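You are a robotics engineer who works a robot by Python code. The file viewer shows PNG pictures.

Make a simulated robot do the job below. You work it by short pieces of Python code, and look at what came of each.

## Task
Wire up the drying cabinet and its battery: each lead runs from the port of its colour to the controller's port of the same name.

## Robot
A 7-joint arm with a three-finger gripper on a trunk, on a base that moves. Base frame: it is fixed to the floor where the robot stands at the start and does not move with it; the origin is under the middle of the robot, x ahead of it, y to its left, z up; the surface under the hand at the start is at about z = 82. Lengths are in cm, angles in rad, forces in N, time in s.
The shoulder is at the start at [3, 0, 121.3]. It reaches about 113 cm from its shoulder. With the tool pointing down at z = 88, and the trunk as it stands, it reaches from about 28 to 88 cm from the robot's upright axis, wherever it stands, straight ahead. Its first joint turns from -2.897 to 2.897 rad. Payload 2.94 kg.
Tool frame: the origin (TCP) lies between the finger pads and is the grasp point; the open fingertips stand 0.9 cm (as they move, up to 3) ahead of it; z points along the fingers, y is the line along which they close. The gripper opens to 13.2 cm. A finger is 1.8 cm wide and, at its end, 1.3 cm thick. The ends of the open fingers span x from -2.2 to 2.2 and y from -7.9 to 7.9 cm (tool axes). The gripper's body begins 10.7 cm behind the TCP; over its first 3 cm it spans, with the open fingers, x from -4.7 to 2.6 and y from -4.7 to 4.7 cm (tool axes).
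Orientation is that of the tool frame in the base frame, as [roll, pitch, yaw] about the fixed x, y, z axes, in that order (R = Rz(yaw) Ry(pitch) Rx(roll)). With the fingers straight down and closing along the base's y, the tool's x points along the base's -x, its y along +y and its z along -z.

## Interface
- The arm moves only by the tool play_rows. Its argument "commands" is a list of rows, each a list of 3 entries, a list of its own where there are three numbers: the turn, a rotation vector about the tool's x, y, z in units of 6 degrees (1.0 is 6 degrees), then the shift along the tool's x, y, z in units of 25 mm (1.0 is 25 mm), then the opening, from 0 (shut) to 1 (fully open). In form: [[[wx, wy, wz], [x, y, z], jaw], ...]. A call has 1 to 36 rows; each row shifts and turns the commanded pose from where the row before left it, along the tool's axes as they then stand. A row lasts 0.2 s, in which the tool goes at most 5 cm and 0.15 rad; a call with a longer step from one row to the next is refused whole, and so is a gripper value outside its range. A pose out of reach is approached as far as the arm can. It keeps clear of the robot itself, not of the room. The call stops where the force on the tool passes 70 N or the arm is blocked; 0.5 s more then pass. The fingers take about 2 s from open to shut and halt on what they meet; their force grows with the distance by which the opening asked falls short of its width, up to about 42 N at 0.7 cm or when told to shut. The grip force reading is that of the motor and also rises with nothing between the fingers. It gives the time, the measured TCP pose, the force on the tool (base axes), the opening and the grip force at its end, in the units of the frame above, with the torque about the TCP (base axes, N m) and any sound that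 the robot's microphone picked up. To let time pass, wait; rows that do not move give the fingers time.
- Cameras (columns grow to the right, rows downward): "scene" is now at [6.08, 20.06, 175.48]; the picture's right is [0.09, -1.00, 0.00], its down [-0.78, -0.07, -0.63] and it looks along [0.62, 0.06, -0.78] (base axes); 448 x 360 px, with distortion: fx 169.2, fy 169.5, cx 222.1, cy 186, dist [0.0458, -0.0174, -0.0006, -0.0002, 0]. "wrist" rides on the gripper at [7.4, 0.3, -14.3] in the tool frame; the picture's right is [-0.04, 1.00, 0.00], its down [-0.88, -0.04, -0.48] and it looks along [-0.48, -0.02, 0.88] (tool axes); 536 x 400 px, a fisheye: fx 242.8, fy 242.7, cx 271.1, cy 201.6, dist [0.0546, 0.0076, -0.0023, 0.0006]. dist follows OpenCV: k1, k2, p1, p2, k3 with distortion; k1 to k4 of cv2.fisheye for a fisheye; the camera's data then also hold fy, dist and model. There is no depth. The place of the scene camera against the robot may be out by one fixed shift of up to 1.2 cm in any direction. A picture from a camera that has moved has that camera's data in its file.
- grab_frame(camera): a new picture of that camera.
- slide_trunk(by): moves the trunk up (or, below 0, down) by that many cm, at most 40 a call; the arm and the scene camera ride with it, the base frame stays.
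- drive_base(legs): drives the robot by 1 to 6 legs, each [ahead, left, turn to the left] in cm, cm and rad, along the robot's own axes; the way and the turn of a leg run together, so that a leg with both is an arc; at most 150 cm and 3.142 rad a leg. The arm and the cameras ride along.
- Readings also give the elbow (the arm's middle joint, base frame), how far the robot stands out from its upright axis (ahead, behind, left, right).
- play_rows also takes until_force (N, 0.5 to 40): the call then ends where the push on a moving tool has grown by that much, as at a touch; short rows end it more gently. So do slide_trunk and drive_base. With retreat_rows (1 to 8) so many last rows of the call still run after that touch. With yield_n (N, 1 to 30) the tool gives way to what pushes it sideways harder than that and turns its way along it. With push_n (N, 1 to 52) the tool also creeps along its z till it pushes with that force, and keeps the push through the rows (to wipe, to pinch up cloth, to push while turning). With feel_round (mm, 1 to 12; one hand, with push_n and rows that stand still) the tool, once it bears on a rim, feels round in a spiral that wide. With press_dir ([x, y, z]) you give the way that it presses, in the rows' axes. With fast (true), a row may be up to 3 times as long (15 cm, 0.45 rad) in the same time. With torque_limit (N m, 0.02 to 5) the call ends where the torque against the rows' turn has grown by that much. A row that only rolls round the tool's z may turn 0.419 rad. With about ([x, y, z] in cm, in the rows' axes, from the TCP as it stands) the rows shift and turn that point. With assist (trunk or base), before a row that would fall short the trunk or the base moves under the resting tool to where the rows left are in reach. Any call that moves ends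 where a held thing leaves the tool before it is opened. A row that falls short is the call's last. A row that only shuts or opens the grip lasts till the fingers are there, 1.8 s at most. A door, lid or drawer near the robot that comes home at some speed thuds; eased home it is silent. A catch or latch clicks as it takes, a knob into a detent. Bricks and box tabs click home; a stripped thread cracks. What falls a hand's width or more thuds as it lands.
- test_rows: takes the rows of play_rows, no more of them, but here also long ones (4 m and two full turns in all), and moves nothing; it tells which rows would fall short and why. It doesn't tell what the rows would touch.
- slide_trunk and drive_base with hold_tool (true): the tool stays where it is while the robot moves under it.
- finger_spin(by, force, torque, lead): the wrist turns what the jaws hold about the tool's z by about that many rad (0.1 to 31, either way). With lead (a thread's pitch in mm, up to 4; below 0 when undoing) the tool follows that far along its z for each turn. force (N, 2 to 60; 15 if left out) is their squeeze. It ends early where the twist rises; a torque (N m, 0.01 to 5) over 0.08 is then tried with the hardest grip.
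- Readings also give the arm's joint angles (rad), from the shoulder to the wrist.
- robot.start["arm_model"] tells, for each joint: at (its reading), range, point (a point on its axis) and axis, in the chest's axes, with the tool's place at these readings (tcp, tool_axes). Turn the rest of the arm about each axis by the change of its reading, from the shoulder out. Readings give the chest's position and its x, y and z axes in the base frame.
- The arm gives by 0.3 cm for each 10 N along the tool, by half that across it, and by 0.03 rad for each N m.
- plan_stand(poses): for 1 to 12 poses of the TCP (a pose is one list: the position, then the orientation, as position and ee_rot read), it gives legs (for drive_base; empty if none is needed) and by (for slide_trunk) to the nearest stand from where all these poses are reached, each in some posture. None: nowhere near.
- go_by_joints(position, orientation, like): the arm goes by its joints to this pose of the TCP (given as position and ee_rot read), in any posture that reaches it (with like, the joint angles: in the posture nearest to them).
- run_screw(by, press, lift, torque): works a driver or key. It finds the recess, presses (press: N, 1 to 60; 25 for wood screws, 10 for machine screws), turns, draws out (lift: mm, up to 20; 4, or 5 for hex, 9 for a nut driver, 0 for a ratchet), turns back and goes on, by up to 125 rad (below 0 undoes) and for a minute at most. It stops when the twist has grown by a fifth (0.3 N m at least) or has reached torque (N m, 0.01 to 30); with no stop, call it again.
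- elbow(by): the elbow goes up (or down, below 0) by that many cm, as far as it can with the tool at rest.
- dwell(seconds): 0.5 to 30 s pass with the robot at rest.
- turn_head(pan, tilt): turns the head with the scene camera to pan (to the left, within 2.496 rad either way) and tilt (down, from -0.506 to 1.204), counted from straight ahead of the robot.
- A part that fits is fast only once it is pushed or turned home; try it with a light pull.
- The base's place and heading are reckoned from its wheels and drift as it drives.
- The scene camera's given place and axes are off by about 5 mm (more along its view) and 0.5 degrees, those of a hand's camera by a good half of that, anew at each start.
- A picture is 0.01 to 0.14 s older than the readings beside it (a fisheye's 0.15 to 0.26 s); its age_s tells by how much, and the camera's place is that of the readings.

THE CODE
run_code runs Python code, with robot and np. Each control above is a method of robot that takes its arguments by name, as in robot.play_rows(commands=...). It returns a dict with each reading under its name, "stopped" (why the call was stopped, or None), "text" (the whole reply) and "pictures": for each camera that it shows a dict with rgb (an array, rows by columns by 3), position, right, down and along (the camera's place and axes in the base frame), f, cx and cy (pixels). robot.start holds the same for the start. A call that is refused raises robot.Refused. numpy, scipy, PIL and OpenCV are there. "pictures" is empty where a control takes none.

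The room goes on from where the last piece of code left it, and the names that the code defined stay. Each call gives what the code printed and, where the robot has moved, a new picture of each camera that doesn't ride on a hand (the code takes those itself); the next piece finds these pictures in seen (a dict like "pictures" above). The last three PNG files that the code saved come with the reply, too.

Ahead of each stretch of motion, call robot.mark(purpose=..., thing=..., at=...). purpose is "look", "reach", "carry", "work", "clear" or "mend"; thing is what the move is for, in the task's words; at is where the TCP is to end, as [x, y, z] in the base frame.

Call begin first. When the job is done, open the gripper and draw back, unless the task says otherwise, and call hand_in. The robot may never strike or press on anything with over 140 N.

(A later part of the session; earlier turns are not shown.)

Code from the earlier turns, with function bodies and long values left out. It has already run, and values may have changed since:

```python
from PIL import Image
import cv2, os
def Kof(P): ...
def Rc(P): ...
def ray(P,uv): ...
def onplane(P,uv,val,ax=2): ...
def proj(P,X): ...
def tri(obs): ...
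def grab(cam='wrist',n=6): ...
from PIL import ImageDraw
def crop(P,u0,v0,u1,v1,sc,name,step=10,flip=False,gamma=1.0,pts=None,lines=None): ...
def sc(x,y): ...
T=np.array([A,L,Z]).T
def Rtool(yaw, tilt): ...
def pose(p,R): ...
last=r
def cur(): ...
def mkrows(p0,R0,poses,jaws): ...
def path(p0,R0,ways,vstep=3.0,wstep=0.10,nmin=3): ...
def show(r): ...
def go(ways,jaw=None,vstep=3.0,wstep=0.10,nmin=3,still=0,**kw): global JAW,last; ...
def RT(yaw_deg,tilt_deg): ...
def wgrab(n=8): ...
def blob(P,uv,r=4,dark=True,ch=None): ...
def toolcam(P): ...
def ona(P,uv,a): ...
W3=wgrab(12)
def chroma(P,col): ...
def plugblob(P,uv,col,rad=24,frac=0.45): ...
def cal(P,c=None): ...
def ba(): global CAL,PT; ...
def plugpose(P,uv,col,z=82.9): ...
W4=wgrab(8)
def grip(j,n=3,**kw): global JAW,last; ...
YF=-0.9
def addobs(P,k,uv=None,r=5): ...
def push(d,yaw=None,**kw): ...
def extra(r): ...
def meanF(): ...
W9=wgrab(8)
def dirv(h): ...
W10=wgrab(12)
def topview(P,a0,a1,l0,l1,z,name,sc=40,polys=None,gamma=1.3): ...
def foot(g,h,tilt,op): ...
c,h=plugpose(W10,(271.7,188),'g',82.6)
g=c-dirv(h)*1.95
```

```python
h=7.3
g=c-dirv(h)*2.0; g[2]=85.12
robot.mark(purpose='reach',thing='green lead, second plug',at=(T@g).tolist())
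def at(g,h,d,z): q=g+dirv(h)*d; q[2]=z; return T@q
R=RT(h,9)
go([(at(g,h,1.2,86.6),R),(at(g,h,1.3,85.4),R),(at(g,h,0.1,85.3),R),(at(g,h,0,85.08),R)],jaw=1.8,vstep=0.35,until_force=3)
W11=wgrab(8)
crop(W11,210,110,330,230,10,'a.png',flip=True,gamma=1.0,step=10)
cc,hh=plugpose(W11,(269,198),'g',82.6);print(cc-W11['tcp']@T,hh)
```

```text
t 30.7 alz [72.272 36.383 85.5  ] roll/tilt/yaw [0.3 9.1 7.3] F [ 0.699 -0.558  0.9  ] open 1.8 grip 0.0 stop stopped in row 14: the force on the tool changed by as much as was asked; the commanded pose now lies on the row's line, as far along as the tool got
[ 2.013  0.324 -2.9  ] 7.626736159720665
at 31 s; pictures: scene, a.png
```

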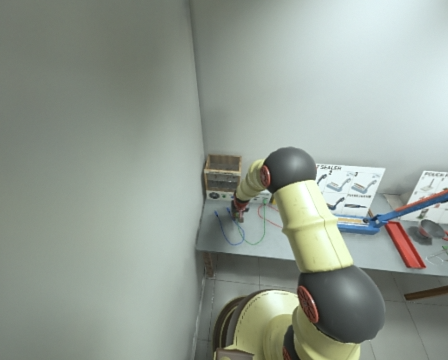

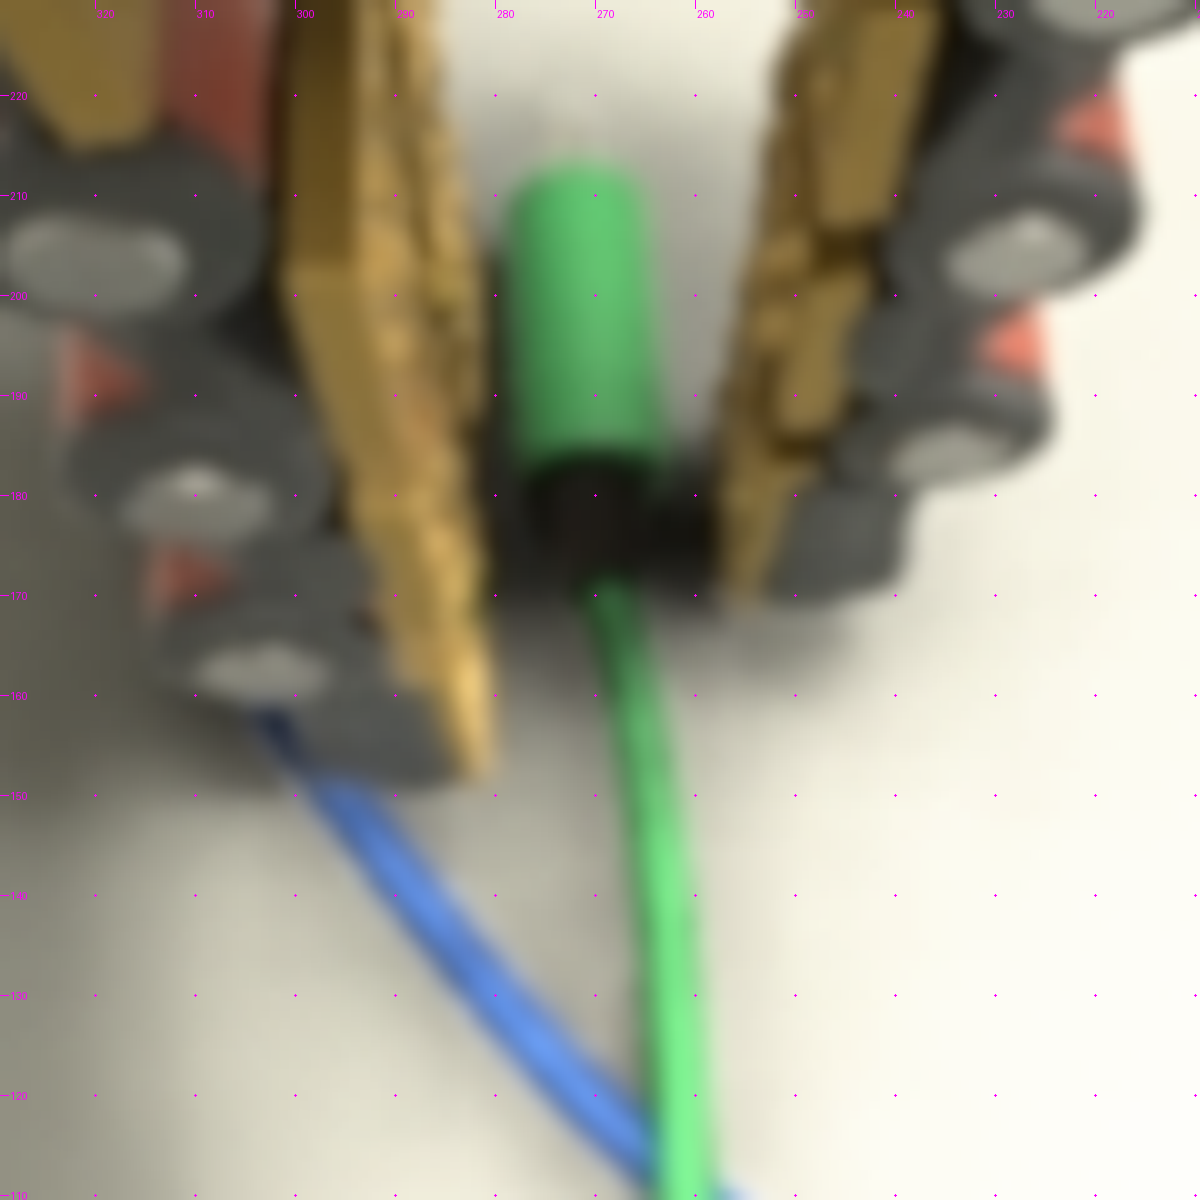

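```python
addobs(W10,'cabPROBE',r=5);addobs(W10,'bat',r=6)
addobs(W10,'ctlPOWER',(157,277.5),r=7)
crop(W11,0,0,536,400,2.5,'w.png',flip=True,gamma=2,step=50)
for P in (W10,W11):
    Q=cal(P)
    uv=proj(Q,PT['cabPROBE'])[0]; b=blob(P,uv,5,ch=2); print('cabPROBE',b-uv,ona(Q,b,84.03))
    uv=proj(Q,PT['bat'])[0]; b=blob(P,uv,6,ch=0); print('bat',b-uv,ona(Q,b,83.7))
    uv=proj(Q,T@[83.85,25.45,86.6])[0]; b=blob(P,uv,7,ch=1); print('pow',b-uv,ona(Q,b,83.85))
    uv=proj(Q,PT['b1'])[0]; print('b1',plugpose(P,uv,'b',82.6))
for P,uv in((W4,(268,198)),(W11,(270,198))):
    print(plugblob(P,uv,'g'))
    c_=chroma(P,'g'); row=c_[196:203,250:290].mean(0); row=row-np.median(row[:3]); print(np.round(row,2))
```

```text
cabPROBE pred [290.2 290.8] found [289.918 289.174]
bat pred [ 43.8 256.9] found [ 44.743 255.515]
ctlPOWER pred [157.  277.5] found [157.277 277.195]
cabPROBE [-0.288 -1.578] [84.03  39.605 86.406]
bat [ 0.894 -1.434] [83.7    9.509 86.327]
pow [ 1.009 -1.553] [83.85  25.499 86.386]
b1 (array([74.011, 49.152, 82.6  ]), np.float64(28.42995119614201))
cabPROBE [-0.115 -0.246] [84.03  39.614 86.577]
bat [ 0.71  -0.025] [83.7    9.64  86.538]
pow [ 0.972 -0.091] [83.85  25.549 86.574]
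b1 (array([74.187, 49.255, 82.6  ]), np.float64(27.74424266810384))
(array([268.121, 197.965]), array([0.079, 0.997]), array([32.115, 14.367]))
[-0.03  0.    0.03  0.04  0.05  0.05  0.05  0.05  0.06  0.08  0.12  0.19
  0.27  0.33  0.35  0.35  0.34  0.34  0.34  0.34  0.35  0.35  0.35  0.33
  0.3   0.22  0.15  0.09  0.06  0.05  0.05  0.05  0.05  0.04  0.03  0.
 -0.01 -0.02 -0.04 -0.05]
(array([271.248, 196.933]), array([0.061, 0.998]), array([29.33 , 14.419]))
[ 0.   -0.    0.    0.    0.01  0.04  0.07  0.08  0.09  0.09  0.1   0.1
  0.12  0.16  0.22  0.31  0.37  0.4   0.4   0.4   0.39  0.4   0.41  0.42
  0.42  0.42  0.4   0.36  0.3   0.22  0.12  0.05  0.03  0.02  0.02  0.01
  0.01  0.    0.01  0.01]
at 31 s; pictures: w.png
```

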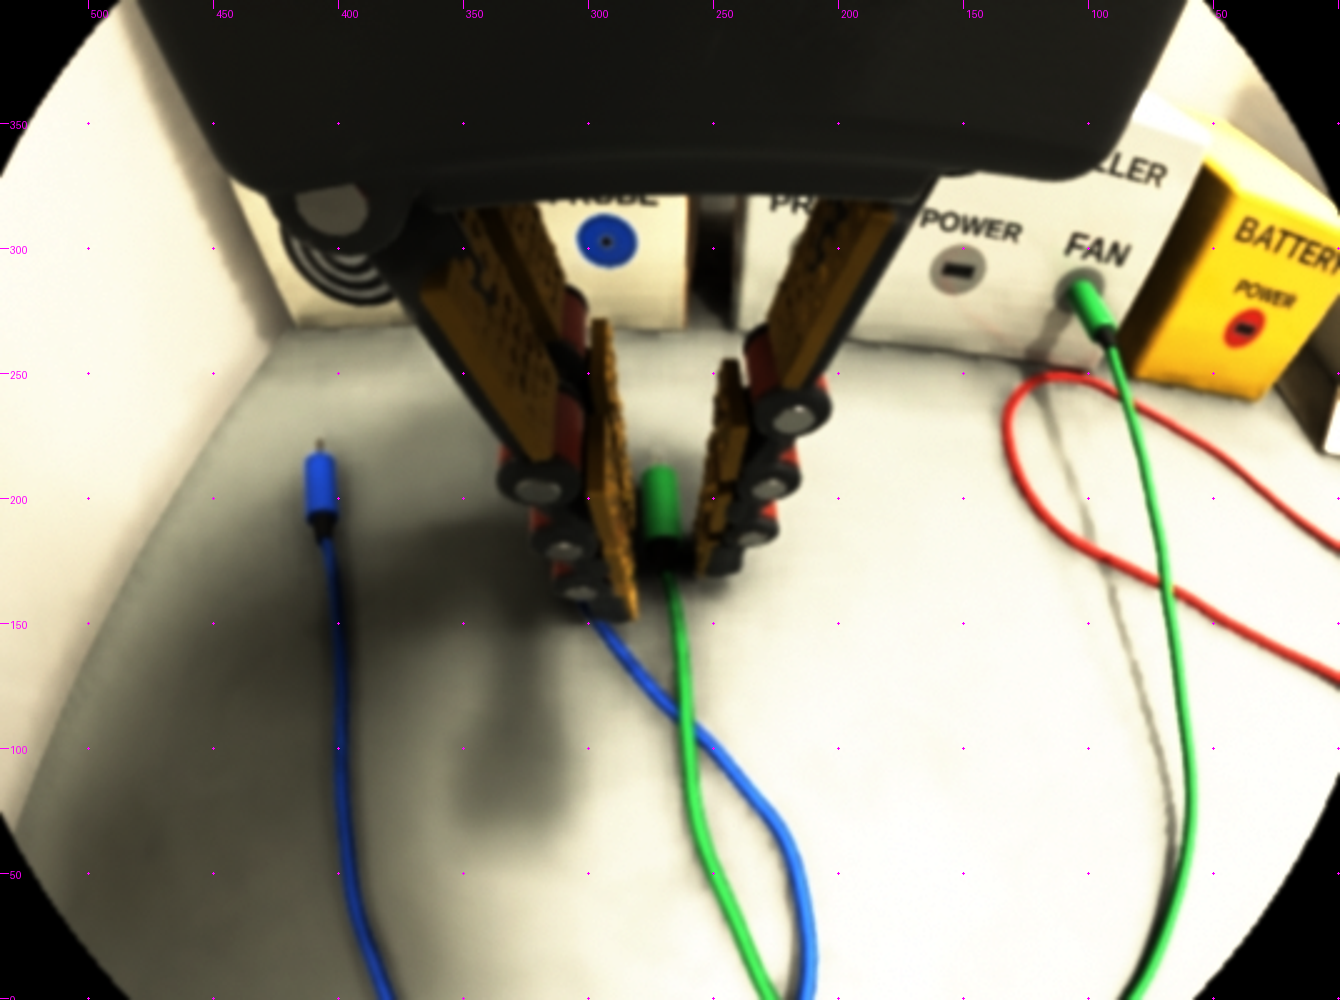

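```python
p,R=cur()
go([(p+T@[0,0.05,-0.12],R)],jaw=0,nmin=2,still=4);extra(last)
W12=wgrab(8)
crop(W12,210,110,330,230,10,'a.png',flip=True,gamma=1.0,step=10)
print(plugblob(W12,(270,200),'g'))
```

```text
t 32.9 alz [72.112 36.397 85.41 ] roll/tilt/yaw [0.1 8.9 7.3] F [-0.175  0.139 -0.6  ] open 1.02 grip 41.6 stop None
['mean force: [0.1, -0.02, 0.04]', 'wrist_torque: [0.01, 0.0, 0.01]']
(array([269.857, 199.103]), array([0.06 , 0.998]), array([28.909, 11.385]))
at 33 s; pictures: scene, a.png
```

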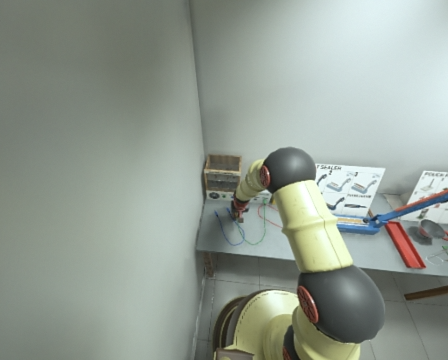

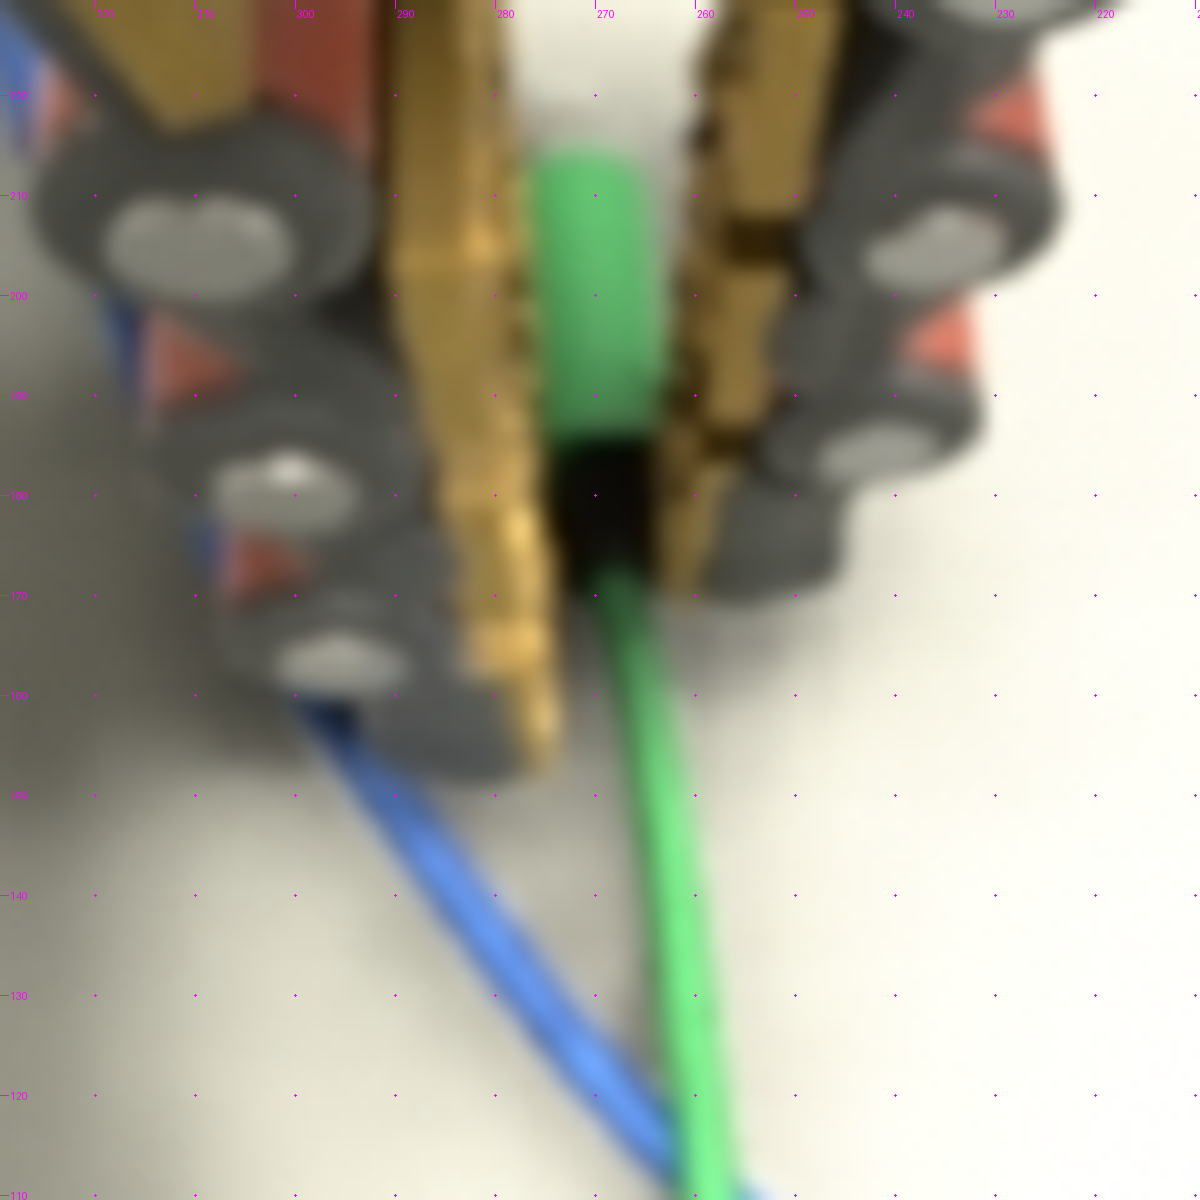

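```python
robot.mark(purpose='mend',thing='green lead, second plug: deeper grip',at=(cur()[0]-[0,0,.3]).tolist())
grip(1.45,1)
p,R=cur()
go([(p+T@[0.1,0.02,-0.5],R)],vstep=0.1,until_force=3,still=2);extra(last)
W12=wgrab(8)
crop(W12,210,110,330,230,10,'a.png',flip=True,gamma=1.0,step=10)
cc,hh=plugpose(W12,(269,198),'g',82.6);print(cc-W12['tcp']@T,hh,plugblob(W12,(270,200),'g'))
```

```text
t 34.0 alz [72.13  36.434 85.42 ] roll/tilt/yaw [0.1 8.9 7.4] F [ 0.901 -0.09   0.9  ] open 1.49 grip 0.1 stop None
t 35.7 alz [72.163 36.448 85.37 ] roll/tilt/yaw [0.1 8.9 7.4] F [ 0.183 -1.061  0.3  ] open 1.49 grip 0.0 stop stopped in row 5: the force on the tool changed by as much as was asked; the commanded pose now lies on the row's line, as far along as the tool got
['wrist_torque: [0.01, 0.01, -0.01]', "stopped in row 5: the force on the tool changed by as much as was asked; the commanded pose now lies on the row's line, as far along as the tool got"]
[ 2.307  0.399 -2.77 ] 9.866769924021304 (array([271.624, 199.531]), array([0.107, 0.994]), array([29.092, 13.33 ]))
at 36 s; pictures: scene, a.png
```

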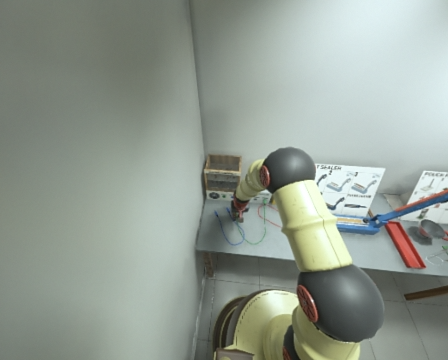

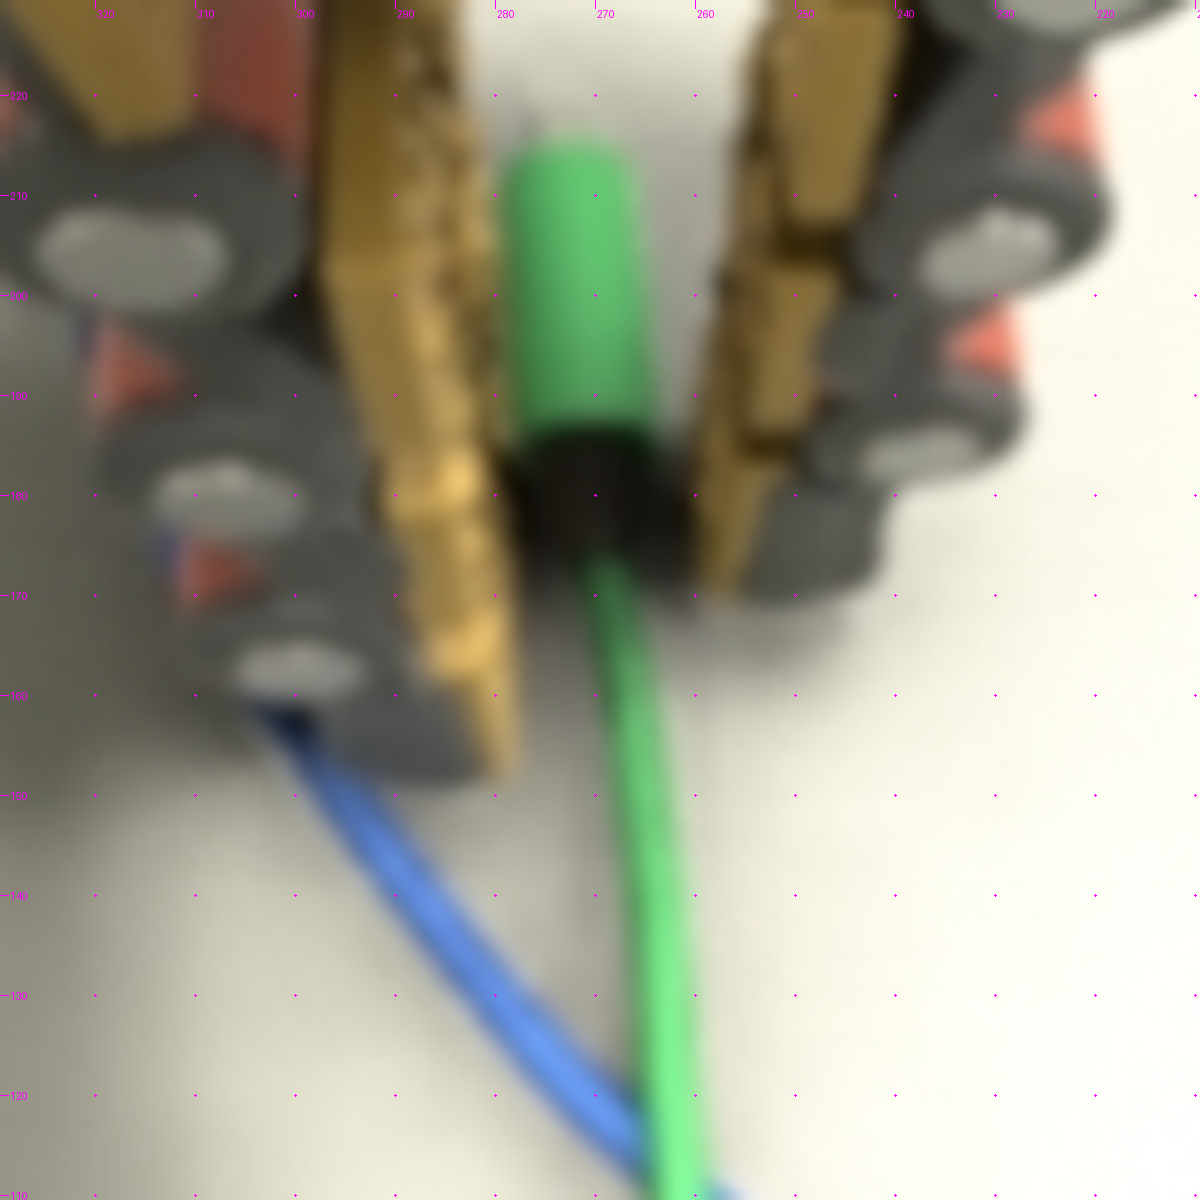

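```python
p,R=cur(); R=RT(7.4,8.2)
go([(p+T@[0.33,-0.3,0.02],R),(p+T@[0.33,-0.3,-0.45],R)],vstep=0.14,until_force=4,still=2);extra(last)
W12=wgrab(8)
crop(W12,210,110,330,230,10,'a.png',flip=True,gamma=1.0,step=10)
grip(0,2);extra(last)
W13=wgrab(8)
crop(W13,210,110,330,230,10,'b.png',flip=True,gamma=1.0,step=10)
```

```text
t 38.0 alz [72.477 36.146 85.1  ] roll/tilt/yaw [0.1 8.2 7.4] F [0.111 0.999 0.9  ] open 1.49 grip 0.1 stop stopped in row 9: the force on the tool changed by as much as was asked; the commanded pose now lies on the row's line, as far along as the tool got
['wrist_torque: [0.01, -0.03, 0.03]', "stopped in row 9: the force on the tool changed by as much as was asked; the commanded pose now lies on the row's line, as far along as the tool got"]
t 39.2 alz [72.475 36.136 85.05 ] roll/tilt/yaw [0.1 8.1 7.4] F [-0.651  1.263  1.   ] open 1.14 grip 42.0 stop None
['mean force: [0.0, 0.41, 0.94]', 'wrist_torque: [0.02, 0.01, 0.0]']
at 39 s; pictures: scene, a.png, b.png
```

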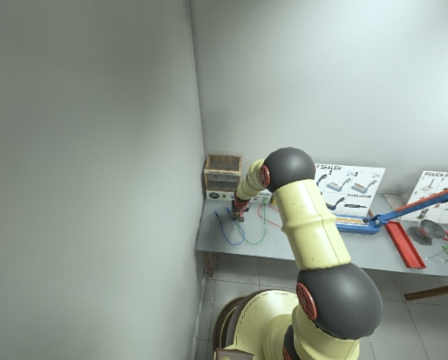

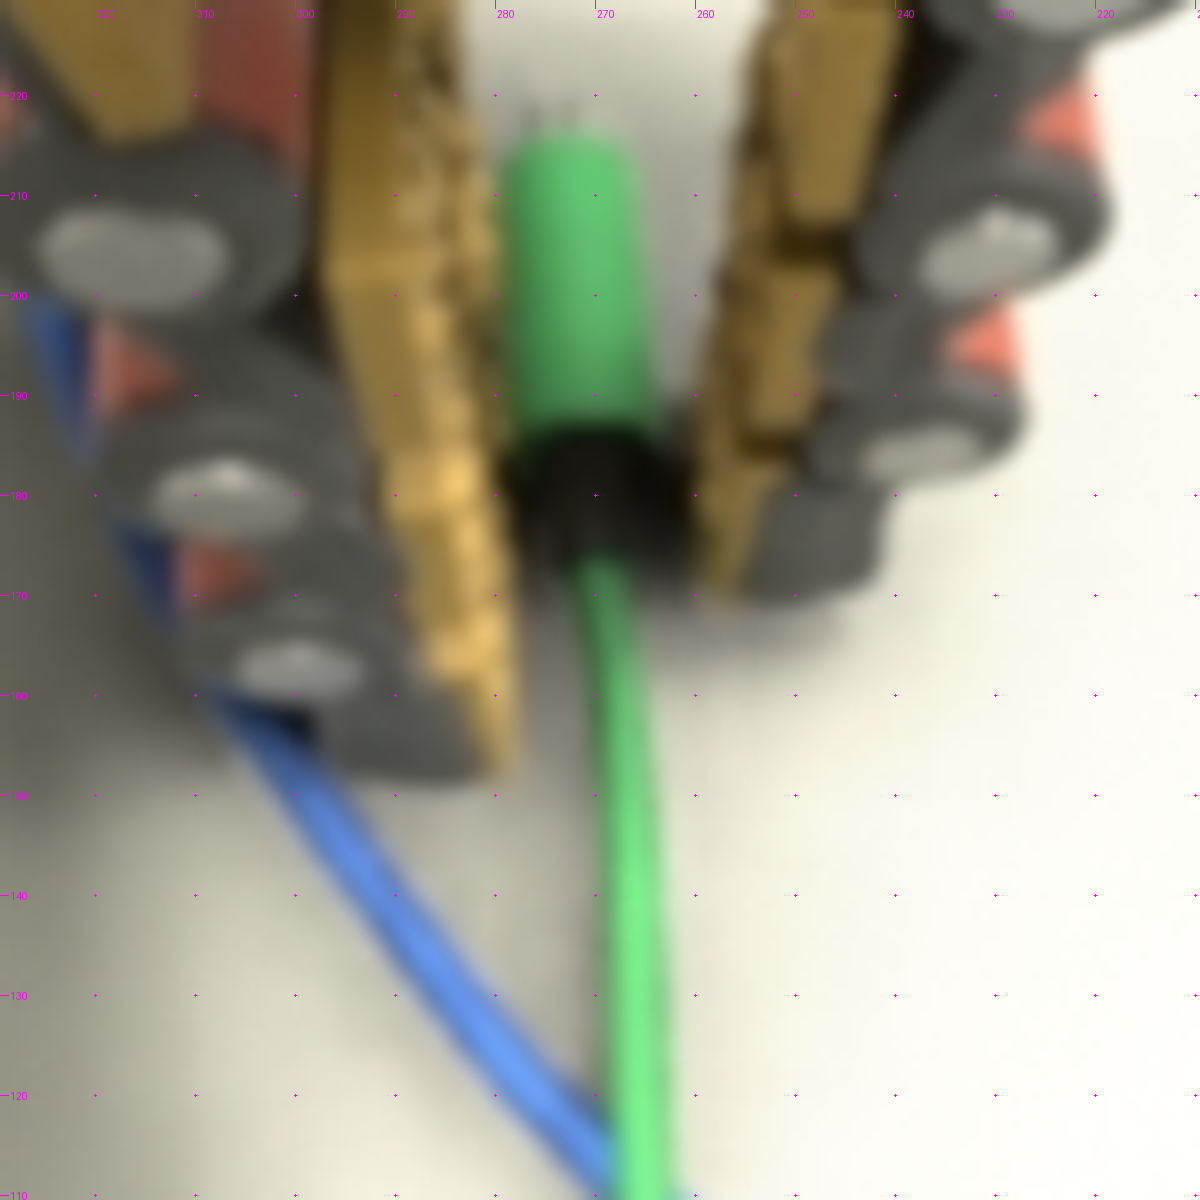

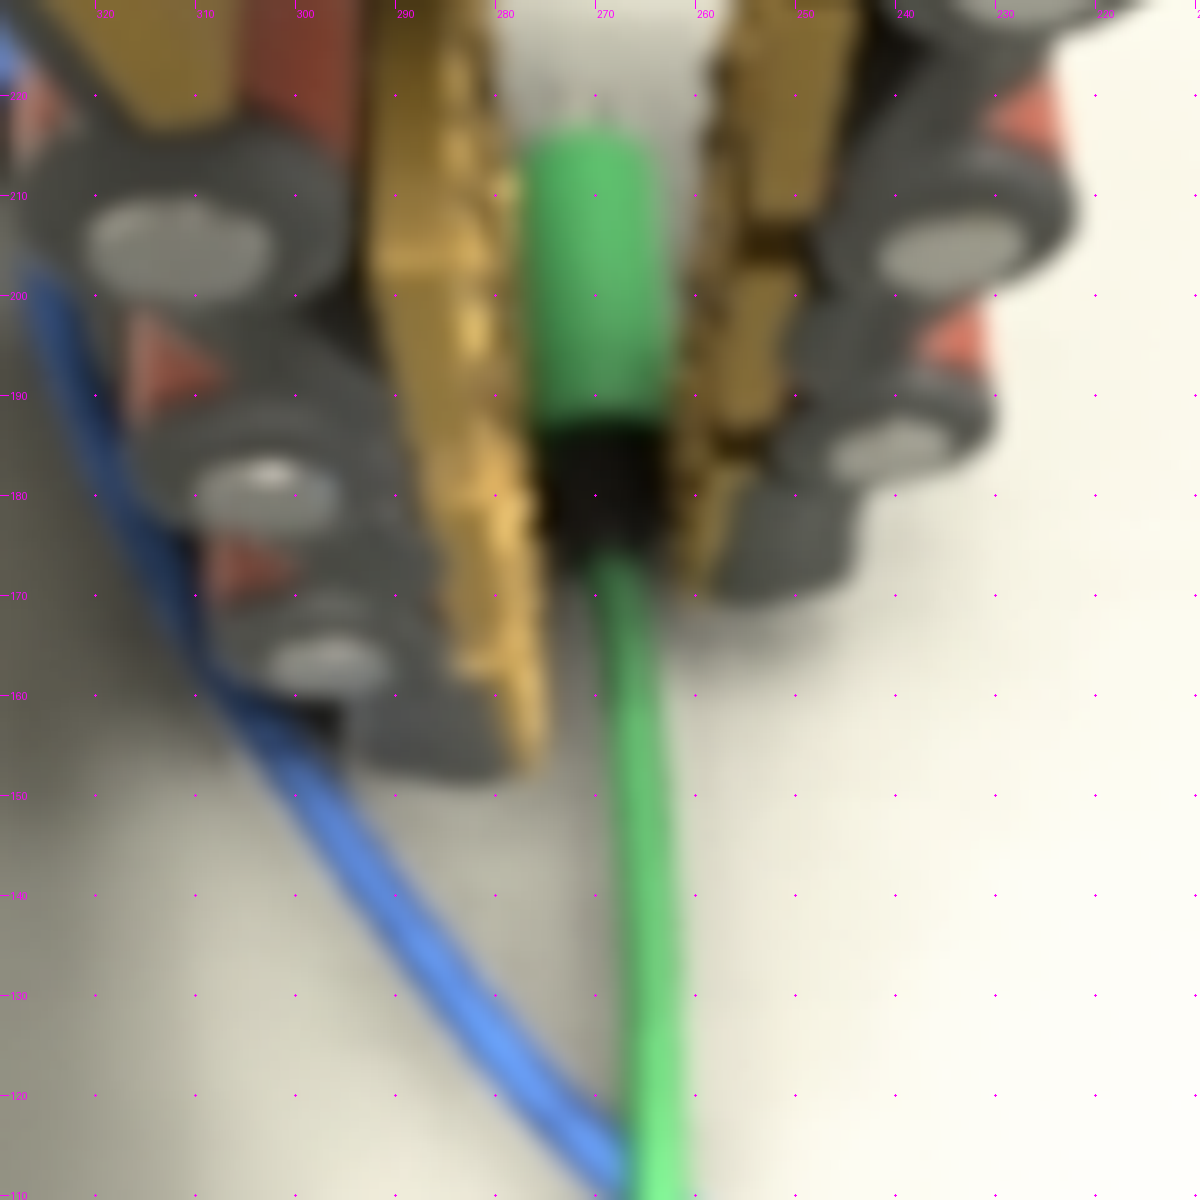

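```python
def inhand(P,uv,dz):
    X=onplane(cal(P),uv,P['tcp'][2]-dz); return P['R'].T@(X-P['tcp'])
front=inhand(W13,(270.6,211.4),2.58); ax=W13['R'].T@T@dirv(7.4); tip=front+ax*0.9
print(front,tip,T.T@RT(YF,9.2)@front)
R=RT(YF,9.2); port=np.array([84.1,45.22,86.5])
tgt=T@(port-dirv(YF)*1.1)-R@tip
robot.mark(purpose='carry',thing="green lead's plug to the cabinet's FAN port",at=tgt.tolist())
go([(T@[72.8,36.5,87.6],RT(7,8.4)),(T@[76.3,43.5,89.0],RT(1,9)),(tgt,R)],vstep=1.6)
W14=wgrab(12)
crop(W14,0,0,536,400,2.5,'w.png',flip=True,gamma=1.5,step=50)
def hp(P,x): return proj(cal(P),P['tcp']+P['R']@x)[0]
crop(W14,225,160,315,260,12,'a.png',flip=True,gamma=1.0,step=10,pts=[proj(cal(W14),T@port)[0],hp(W14,tip),hp(W14,front)])
```

```text
[-2.912  0.016  3.019] [-3.803  0.016  3.146] [ 3.357 -0.037 -2.515]
t 41.7 alz [78.634 45.365 89.08 ] roll/tilt/yaw [ 0.1  9.5 -0.7] F [-0.245  0.768 -0.8  ] open 1.14 grip 41.4 stop None
at 42 s; pictures: scene, w.png, a.png
```

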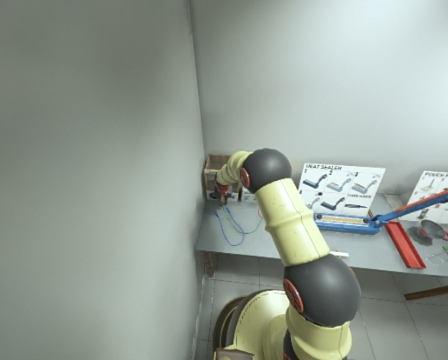

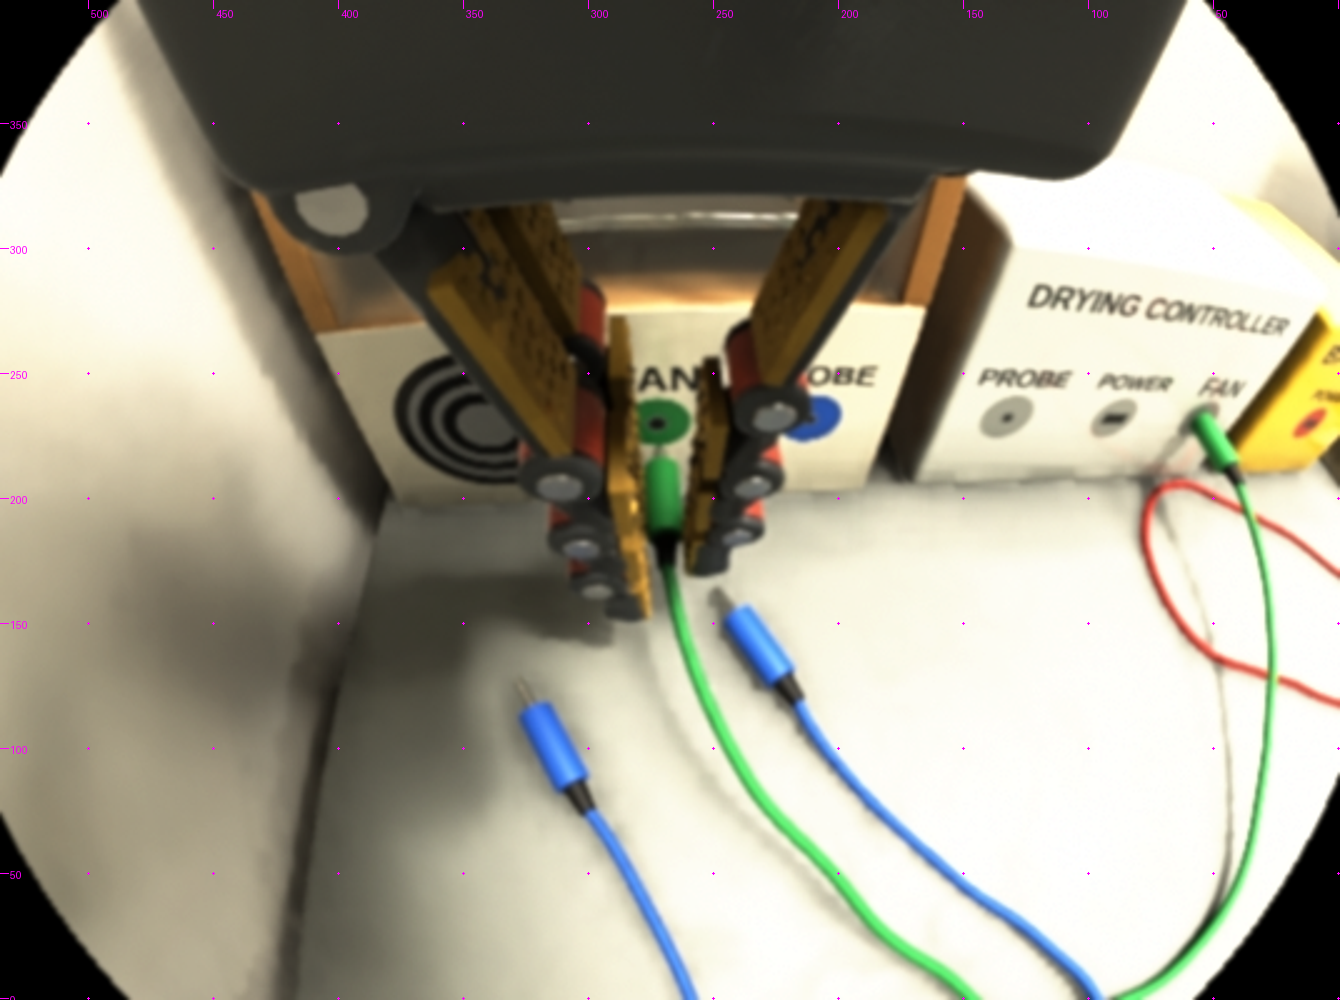

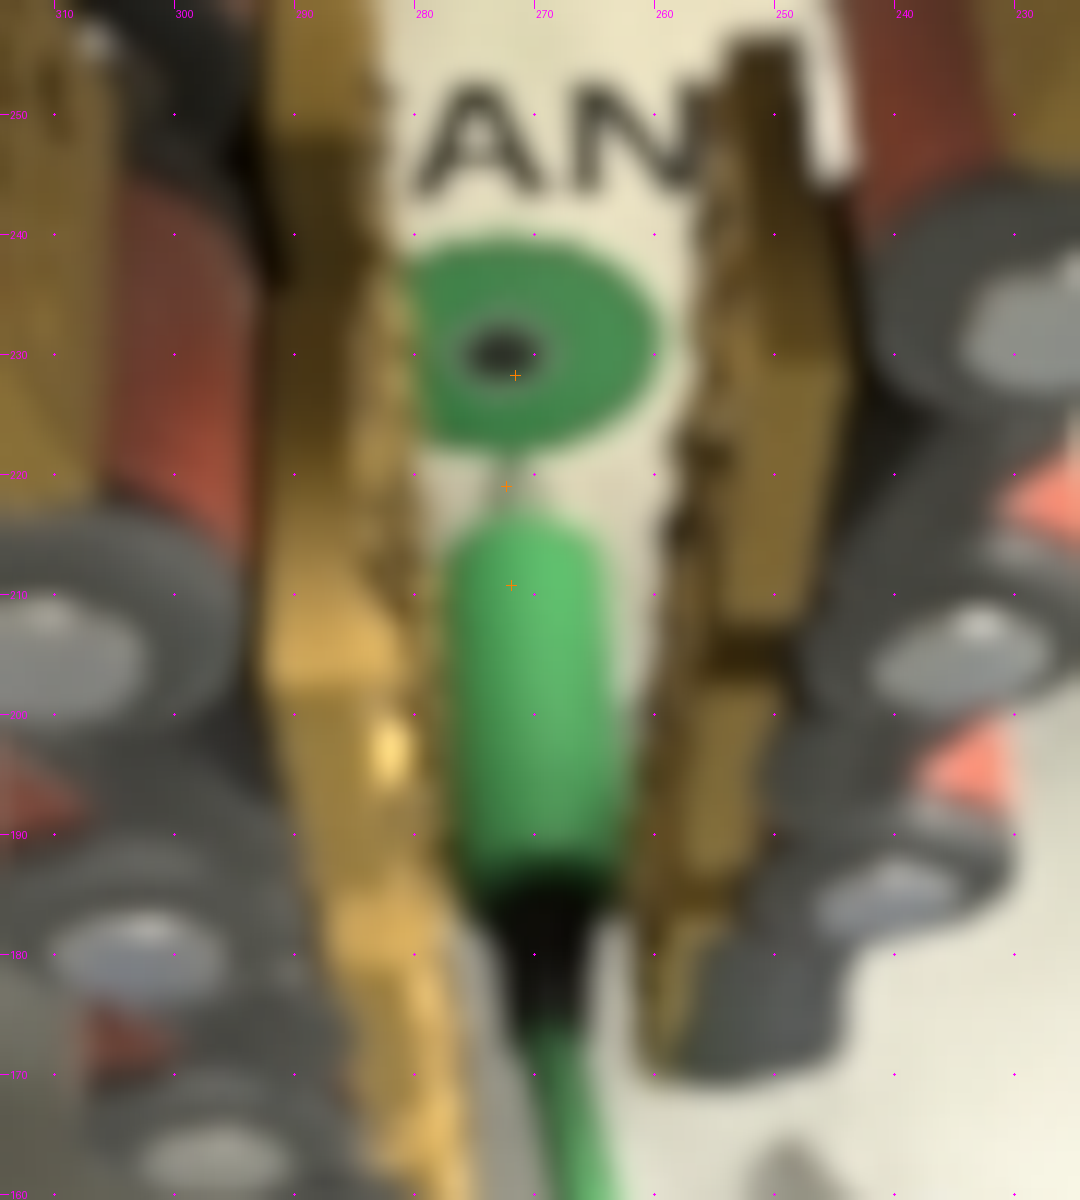

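```python
def incam(P,uv,dz,h):
    Q=cal(P);X=onplane(Q,uv,P['tcp'][2]-dz); return Rc(Q).T@(X-Q['position']),Rc(Q).T@T@dirv(h)
def world(P,x): Q=cal(P); return (Q['position']+Rc(Q)@x)@T
fr,ax=incam(W13,(270.7,211.4),2.58,7.4)
tp=world(W14,fr+.9*ax); b=blob(W14,(272.8,230),6,ch=1)
hole=onplane(cal(W14),b,86.55)@T
print(tp,hole,ona(cal(W14),b,84.1), Rc(cal(W14))@ax@T)
d=hole-tp; p,R=cur()
robot.mark(purpose='work',thing="green lead's plug into the cabinet's FAN port",at=(p+T@(d+dirv(YF)*.9)).tolist())
go([(p+T@(d-dirv(YF)*.5),R),(p+T@(d+dirv(YF)*.9),R)],vstep=0.2,until_force=4);extra(last)
W15=wgrab(10); print('tip',world(W15,fr+.9*ax))
crop(W15,225,160,315,260,12,'a.png',flip=True,gamma=1.0,step=10)
```

```text
[82.98  45.242 86.595] [84.267 45.322 86.55 ] [84.1   45.327 86.719] [ 1.    -0.009  0.022]
t 44.3 alz [80.278 45.352 89.08 ] roll/tilt/yaw [ 0.1  9.5 -0.7] F [ 0.9    1.342 -1.6  ] open 1.14 grip 42.1 stop stopped in row 11: the force on the tool changed by as much as was asked; the commanded pose now lies on the row's line, as far along as the tool got
['wrist_torque: [0.02, 0.01, 0.04]', "stopped in row 11: the force on the tool changed by as much as was asked; the commanded pose now lies on the row's line, as far along as the tool got"]
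tip [84.602 45.327 86.52 ]
at 44 s; pictures: scene, a.png
```

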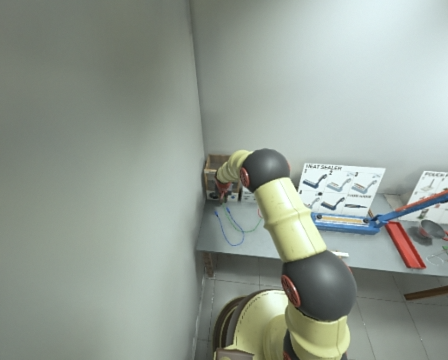

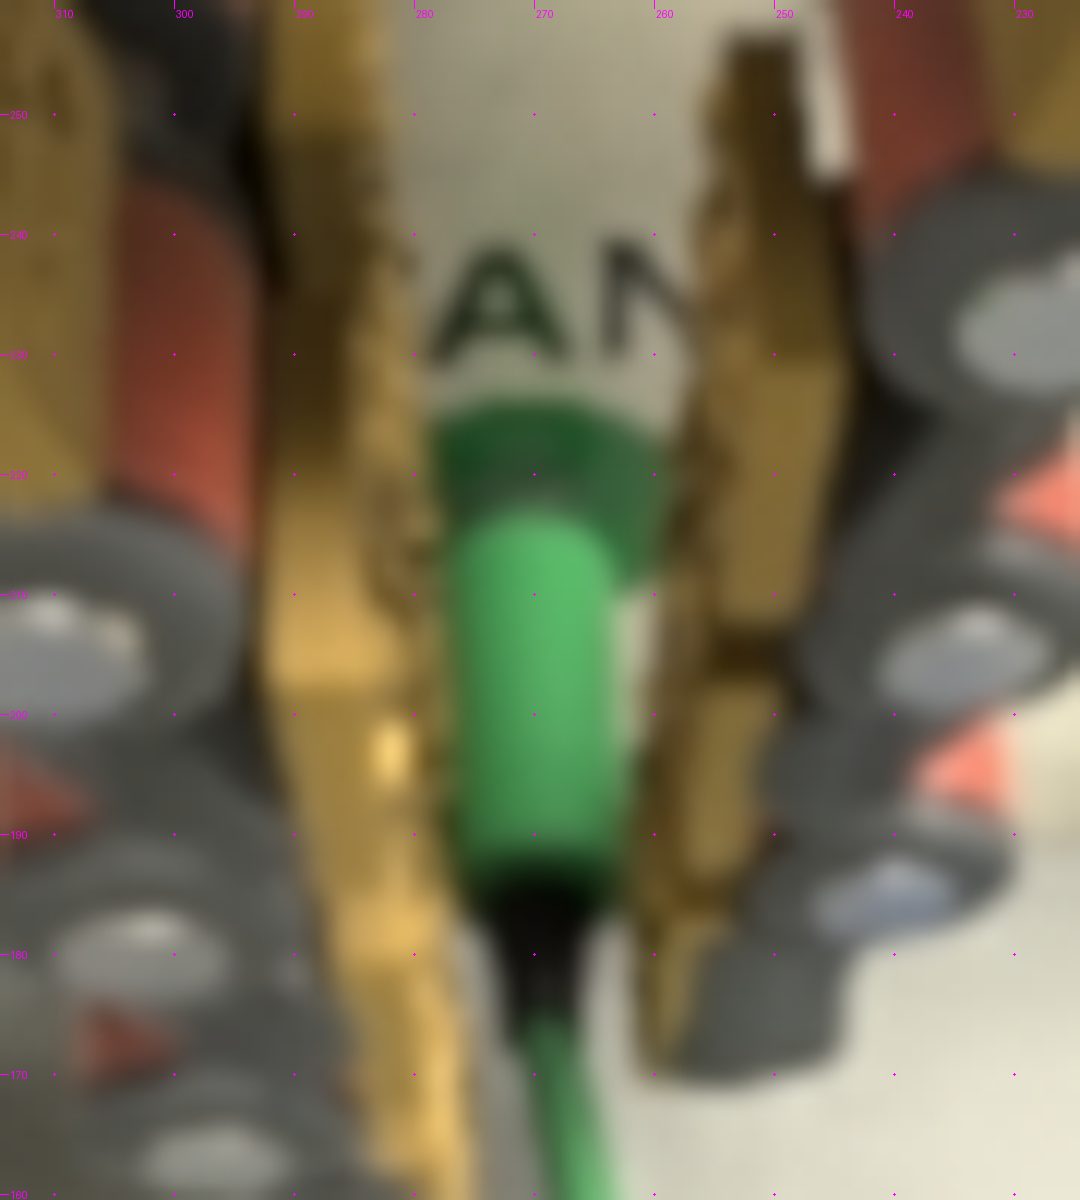

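```python
def pulltest(thing,want=3.0):
    robot.mark(purpose='work',thing="light pull on "+thing,at=list(last['position']))
    push(-min(0.9,(want-meanF()[0])/23),vstep=0.15,still=3); extra(last); print('pull',meanF())
push(0.95,vstep=0.12,until_force=18,still=3); extra(last); print(meanF())
if 'snap' in last['text'] or 'click' in last['text']: pulltest("the green lead's plug")
W16=wgrab(10)
crop(W16,225,160,315,260,12,'a.png',flip=True,gamma=1.0,step=10)
print('front',world(W16,fr))
c,h=plugpose(W14,(232,143),'b',82.6);print(c,h,plugpose(W14,(314,102),'b',82.6))
g=c-dirv(h)*1.85; g[2]=85.1
topview(W14,64,86,30,54,82.4,'b.png',polys=foot(g,h,8,2.0))
```

```text
t 46.9 alz [80.864 45.37  89.03 ] roll/tilt/yaw [-0.1  8.9 -0.7] F [-8.131  0.71   2.8  ] open 1.14 grip 42.1 stop None
['mean force: [-8.69, -1.14, 2.89]', 'wrist_torque: [0.02, 0.11, 0.03]', 'heard: snap']
[-8.737  0.697  2.89 ]
t 48.5 alz [80.843 45.364 89.   ] roll/tilt/yaw [-0.   9.5 -0.8] F [ 2.569  1.497 -0.6  ] open 1.14 grip 42.2 stop None
['mean force: [1.78, 1.54, -0.53]', 'wrist_torque: [0.02, -0.05, 0.03]']
pull [ 2.062  1.135 -0.53 ]
front [84.277 45.317 86.489]
[77.322 42.202 82.6  ] 26.679093129335218 (array([74.14 , 49.193, 82.6  ]), np.float64(28.077732217806055))
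at 49 s; pictures: scene, a.png, b.png
```

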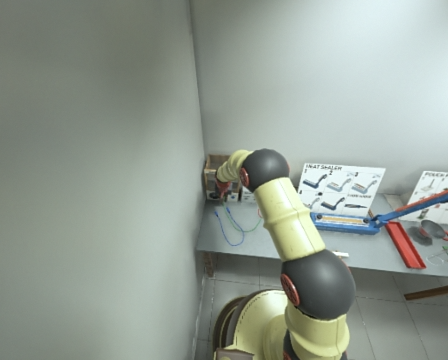

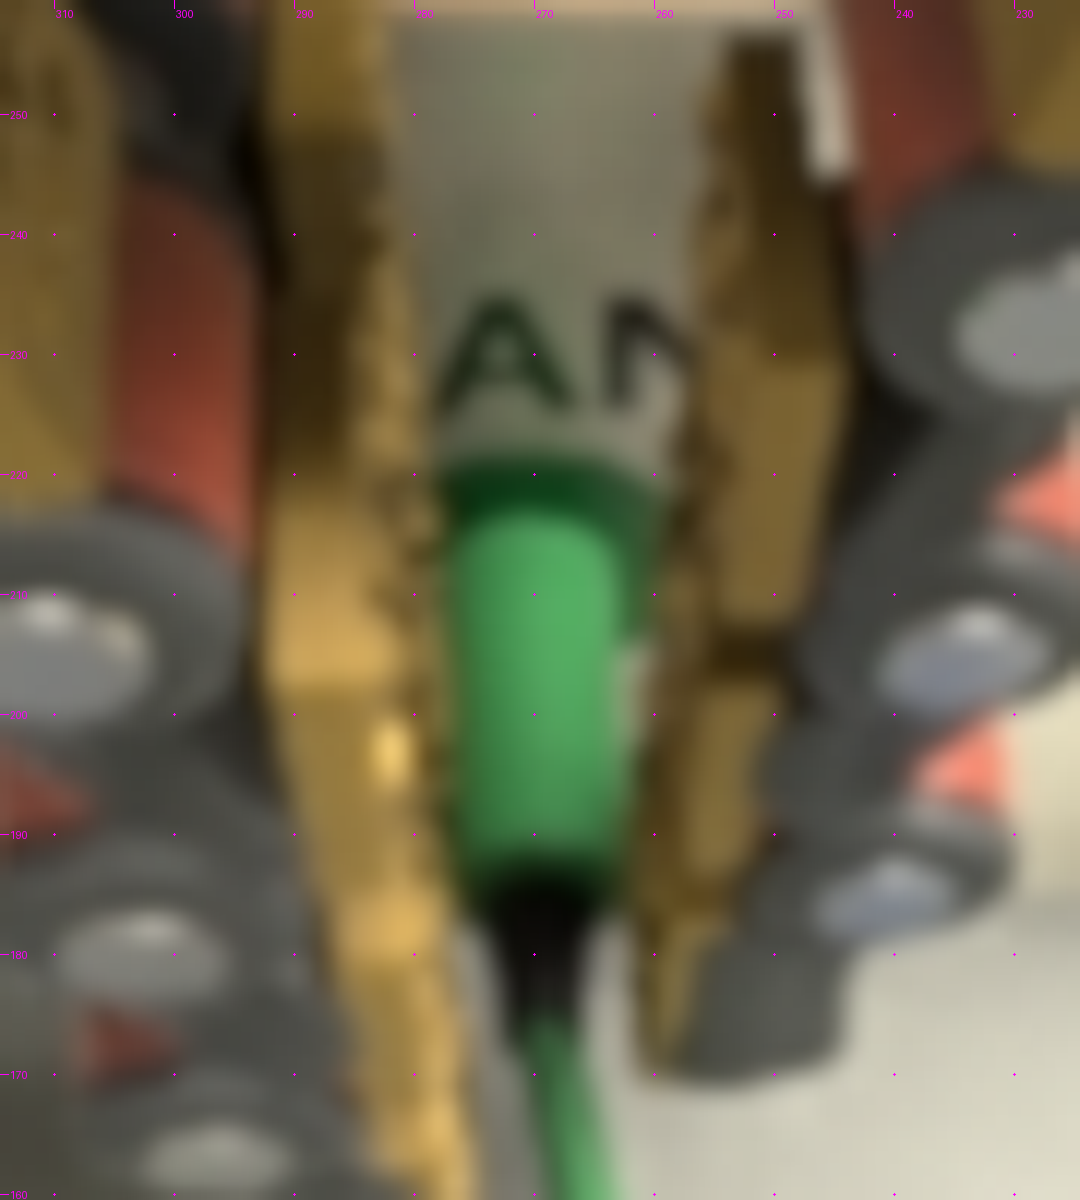

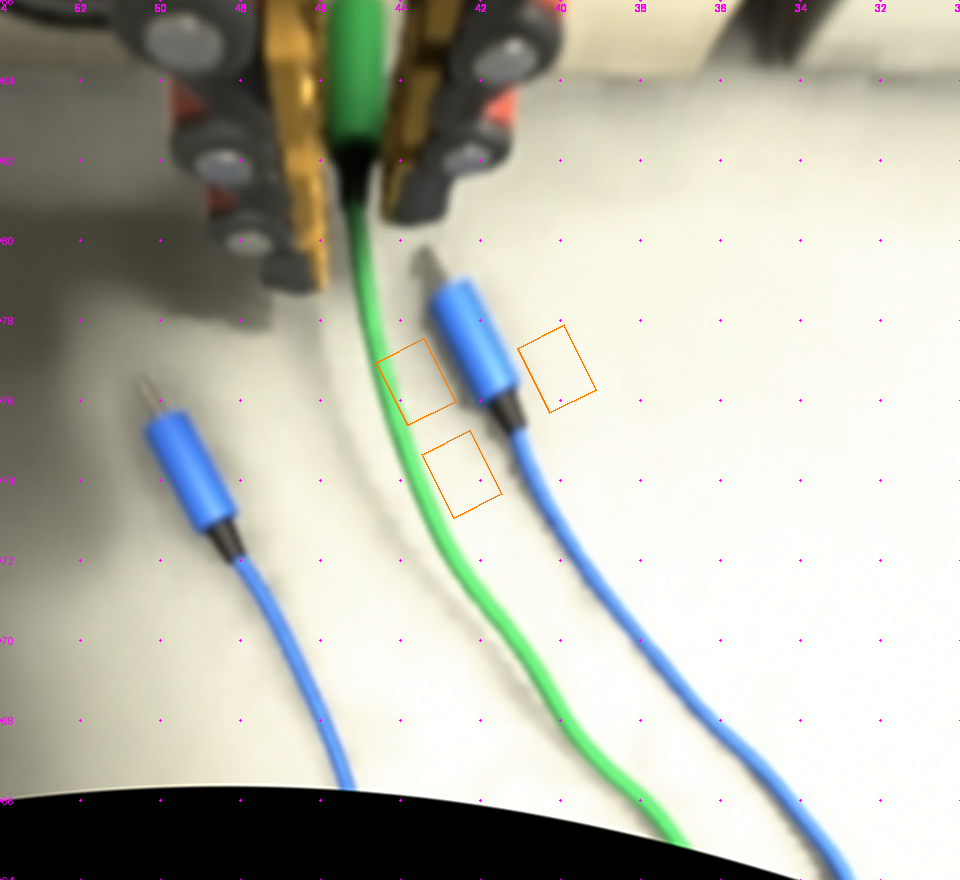

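```python
robot.mark(purpose='clear',thing="green lead's plug in the cabinet",at=(T@[79,45.2,91.3]).tolist())
grip(2.0,1)
g=c-dirv(h)*1.85; g[2]=86.9
robot.mark(purpose='reach',thing='blue lead, first plug',at=(T@g).tolist())
go([(T@[79.2,45.2,91.0],RT(1,9.2)),(T@[76.6,40.8,89.8],RT(18,8)),(T@[76.0,40.5,87.8],RT(h,7.5)),(T@g,RT(h,7.5))],vstep=1.6,wstep=.09)
W17=wgrab(12)
crop(W17,0,0,536,400,2.5,'w.png',flip=True,gamma=1.5,step=50)
crop(W17,210,130,330,250,10,'a.png',flip=True,gamma=1.0,step=10,pts=proj(cal(W17),T@c))
print(plugpose(W17,proj(cal(W17),T@c)[0],'b',82.6))
```

```text
t 49.4 alz [80.566 45.362 88.98 ] roll/tilt/yaw [-0.1  9.3 -0.8] F [ 0.162 -1.159  0.5  ] open 2.04 grip 0.2 stop None
t 51.7 alz [75.869 41.363 87.02 ] roll/tilt/yaw [ 0.3  7.7 26.4] F [-0.216 -0.056  0.5  ] open 2.04 grip 0.1 stop None
(array([77.062, 42.084, 82.6  ]), np.float64(27.87699140688625))
at 52 s; pictures: scene, w.png, a.png
```

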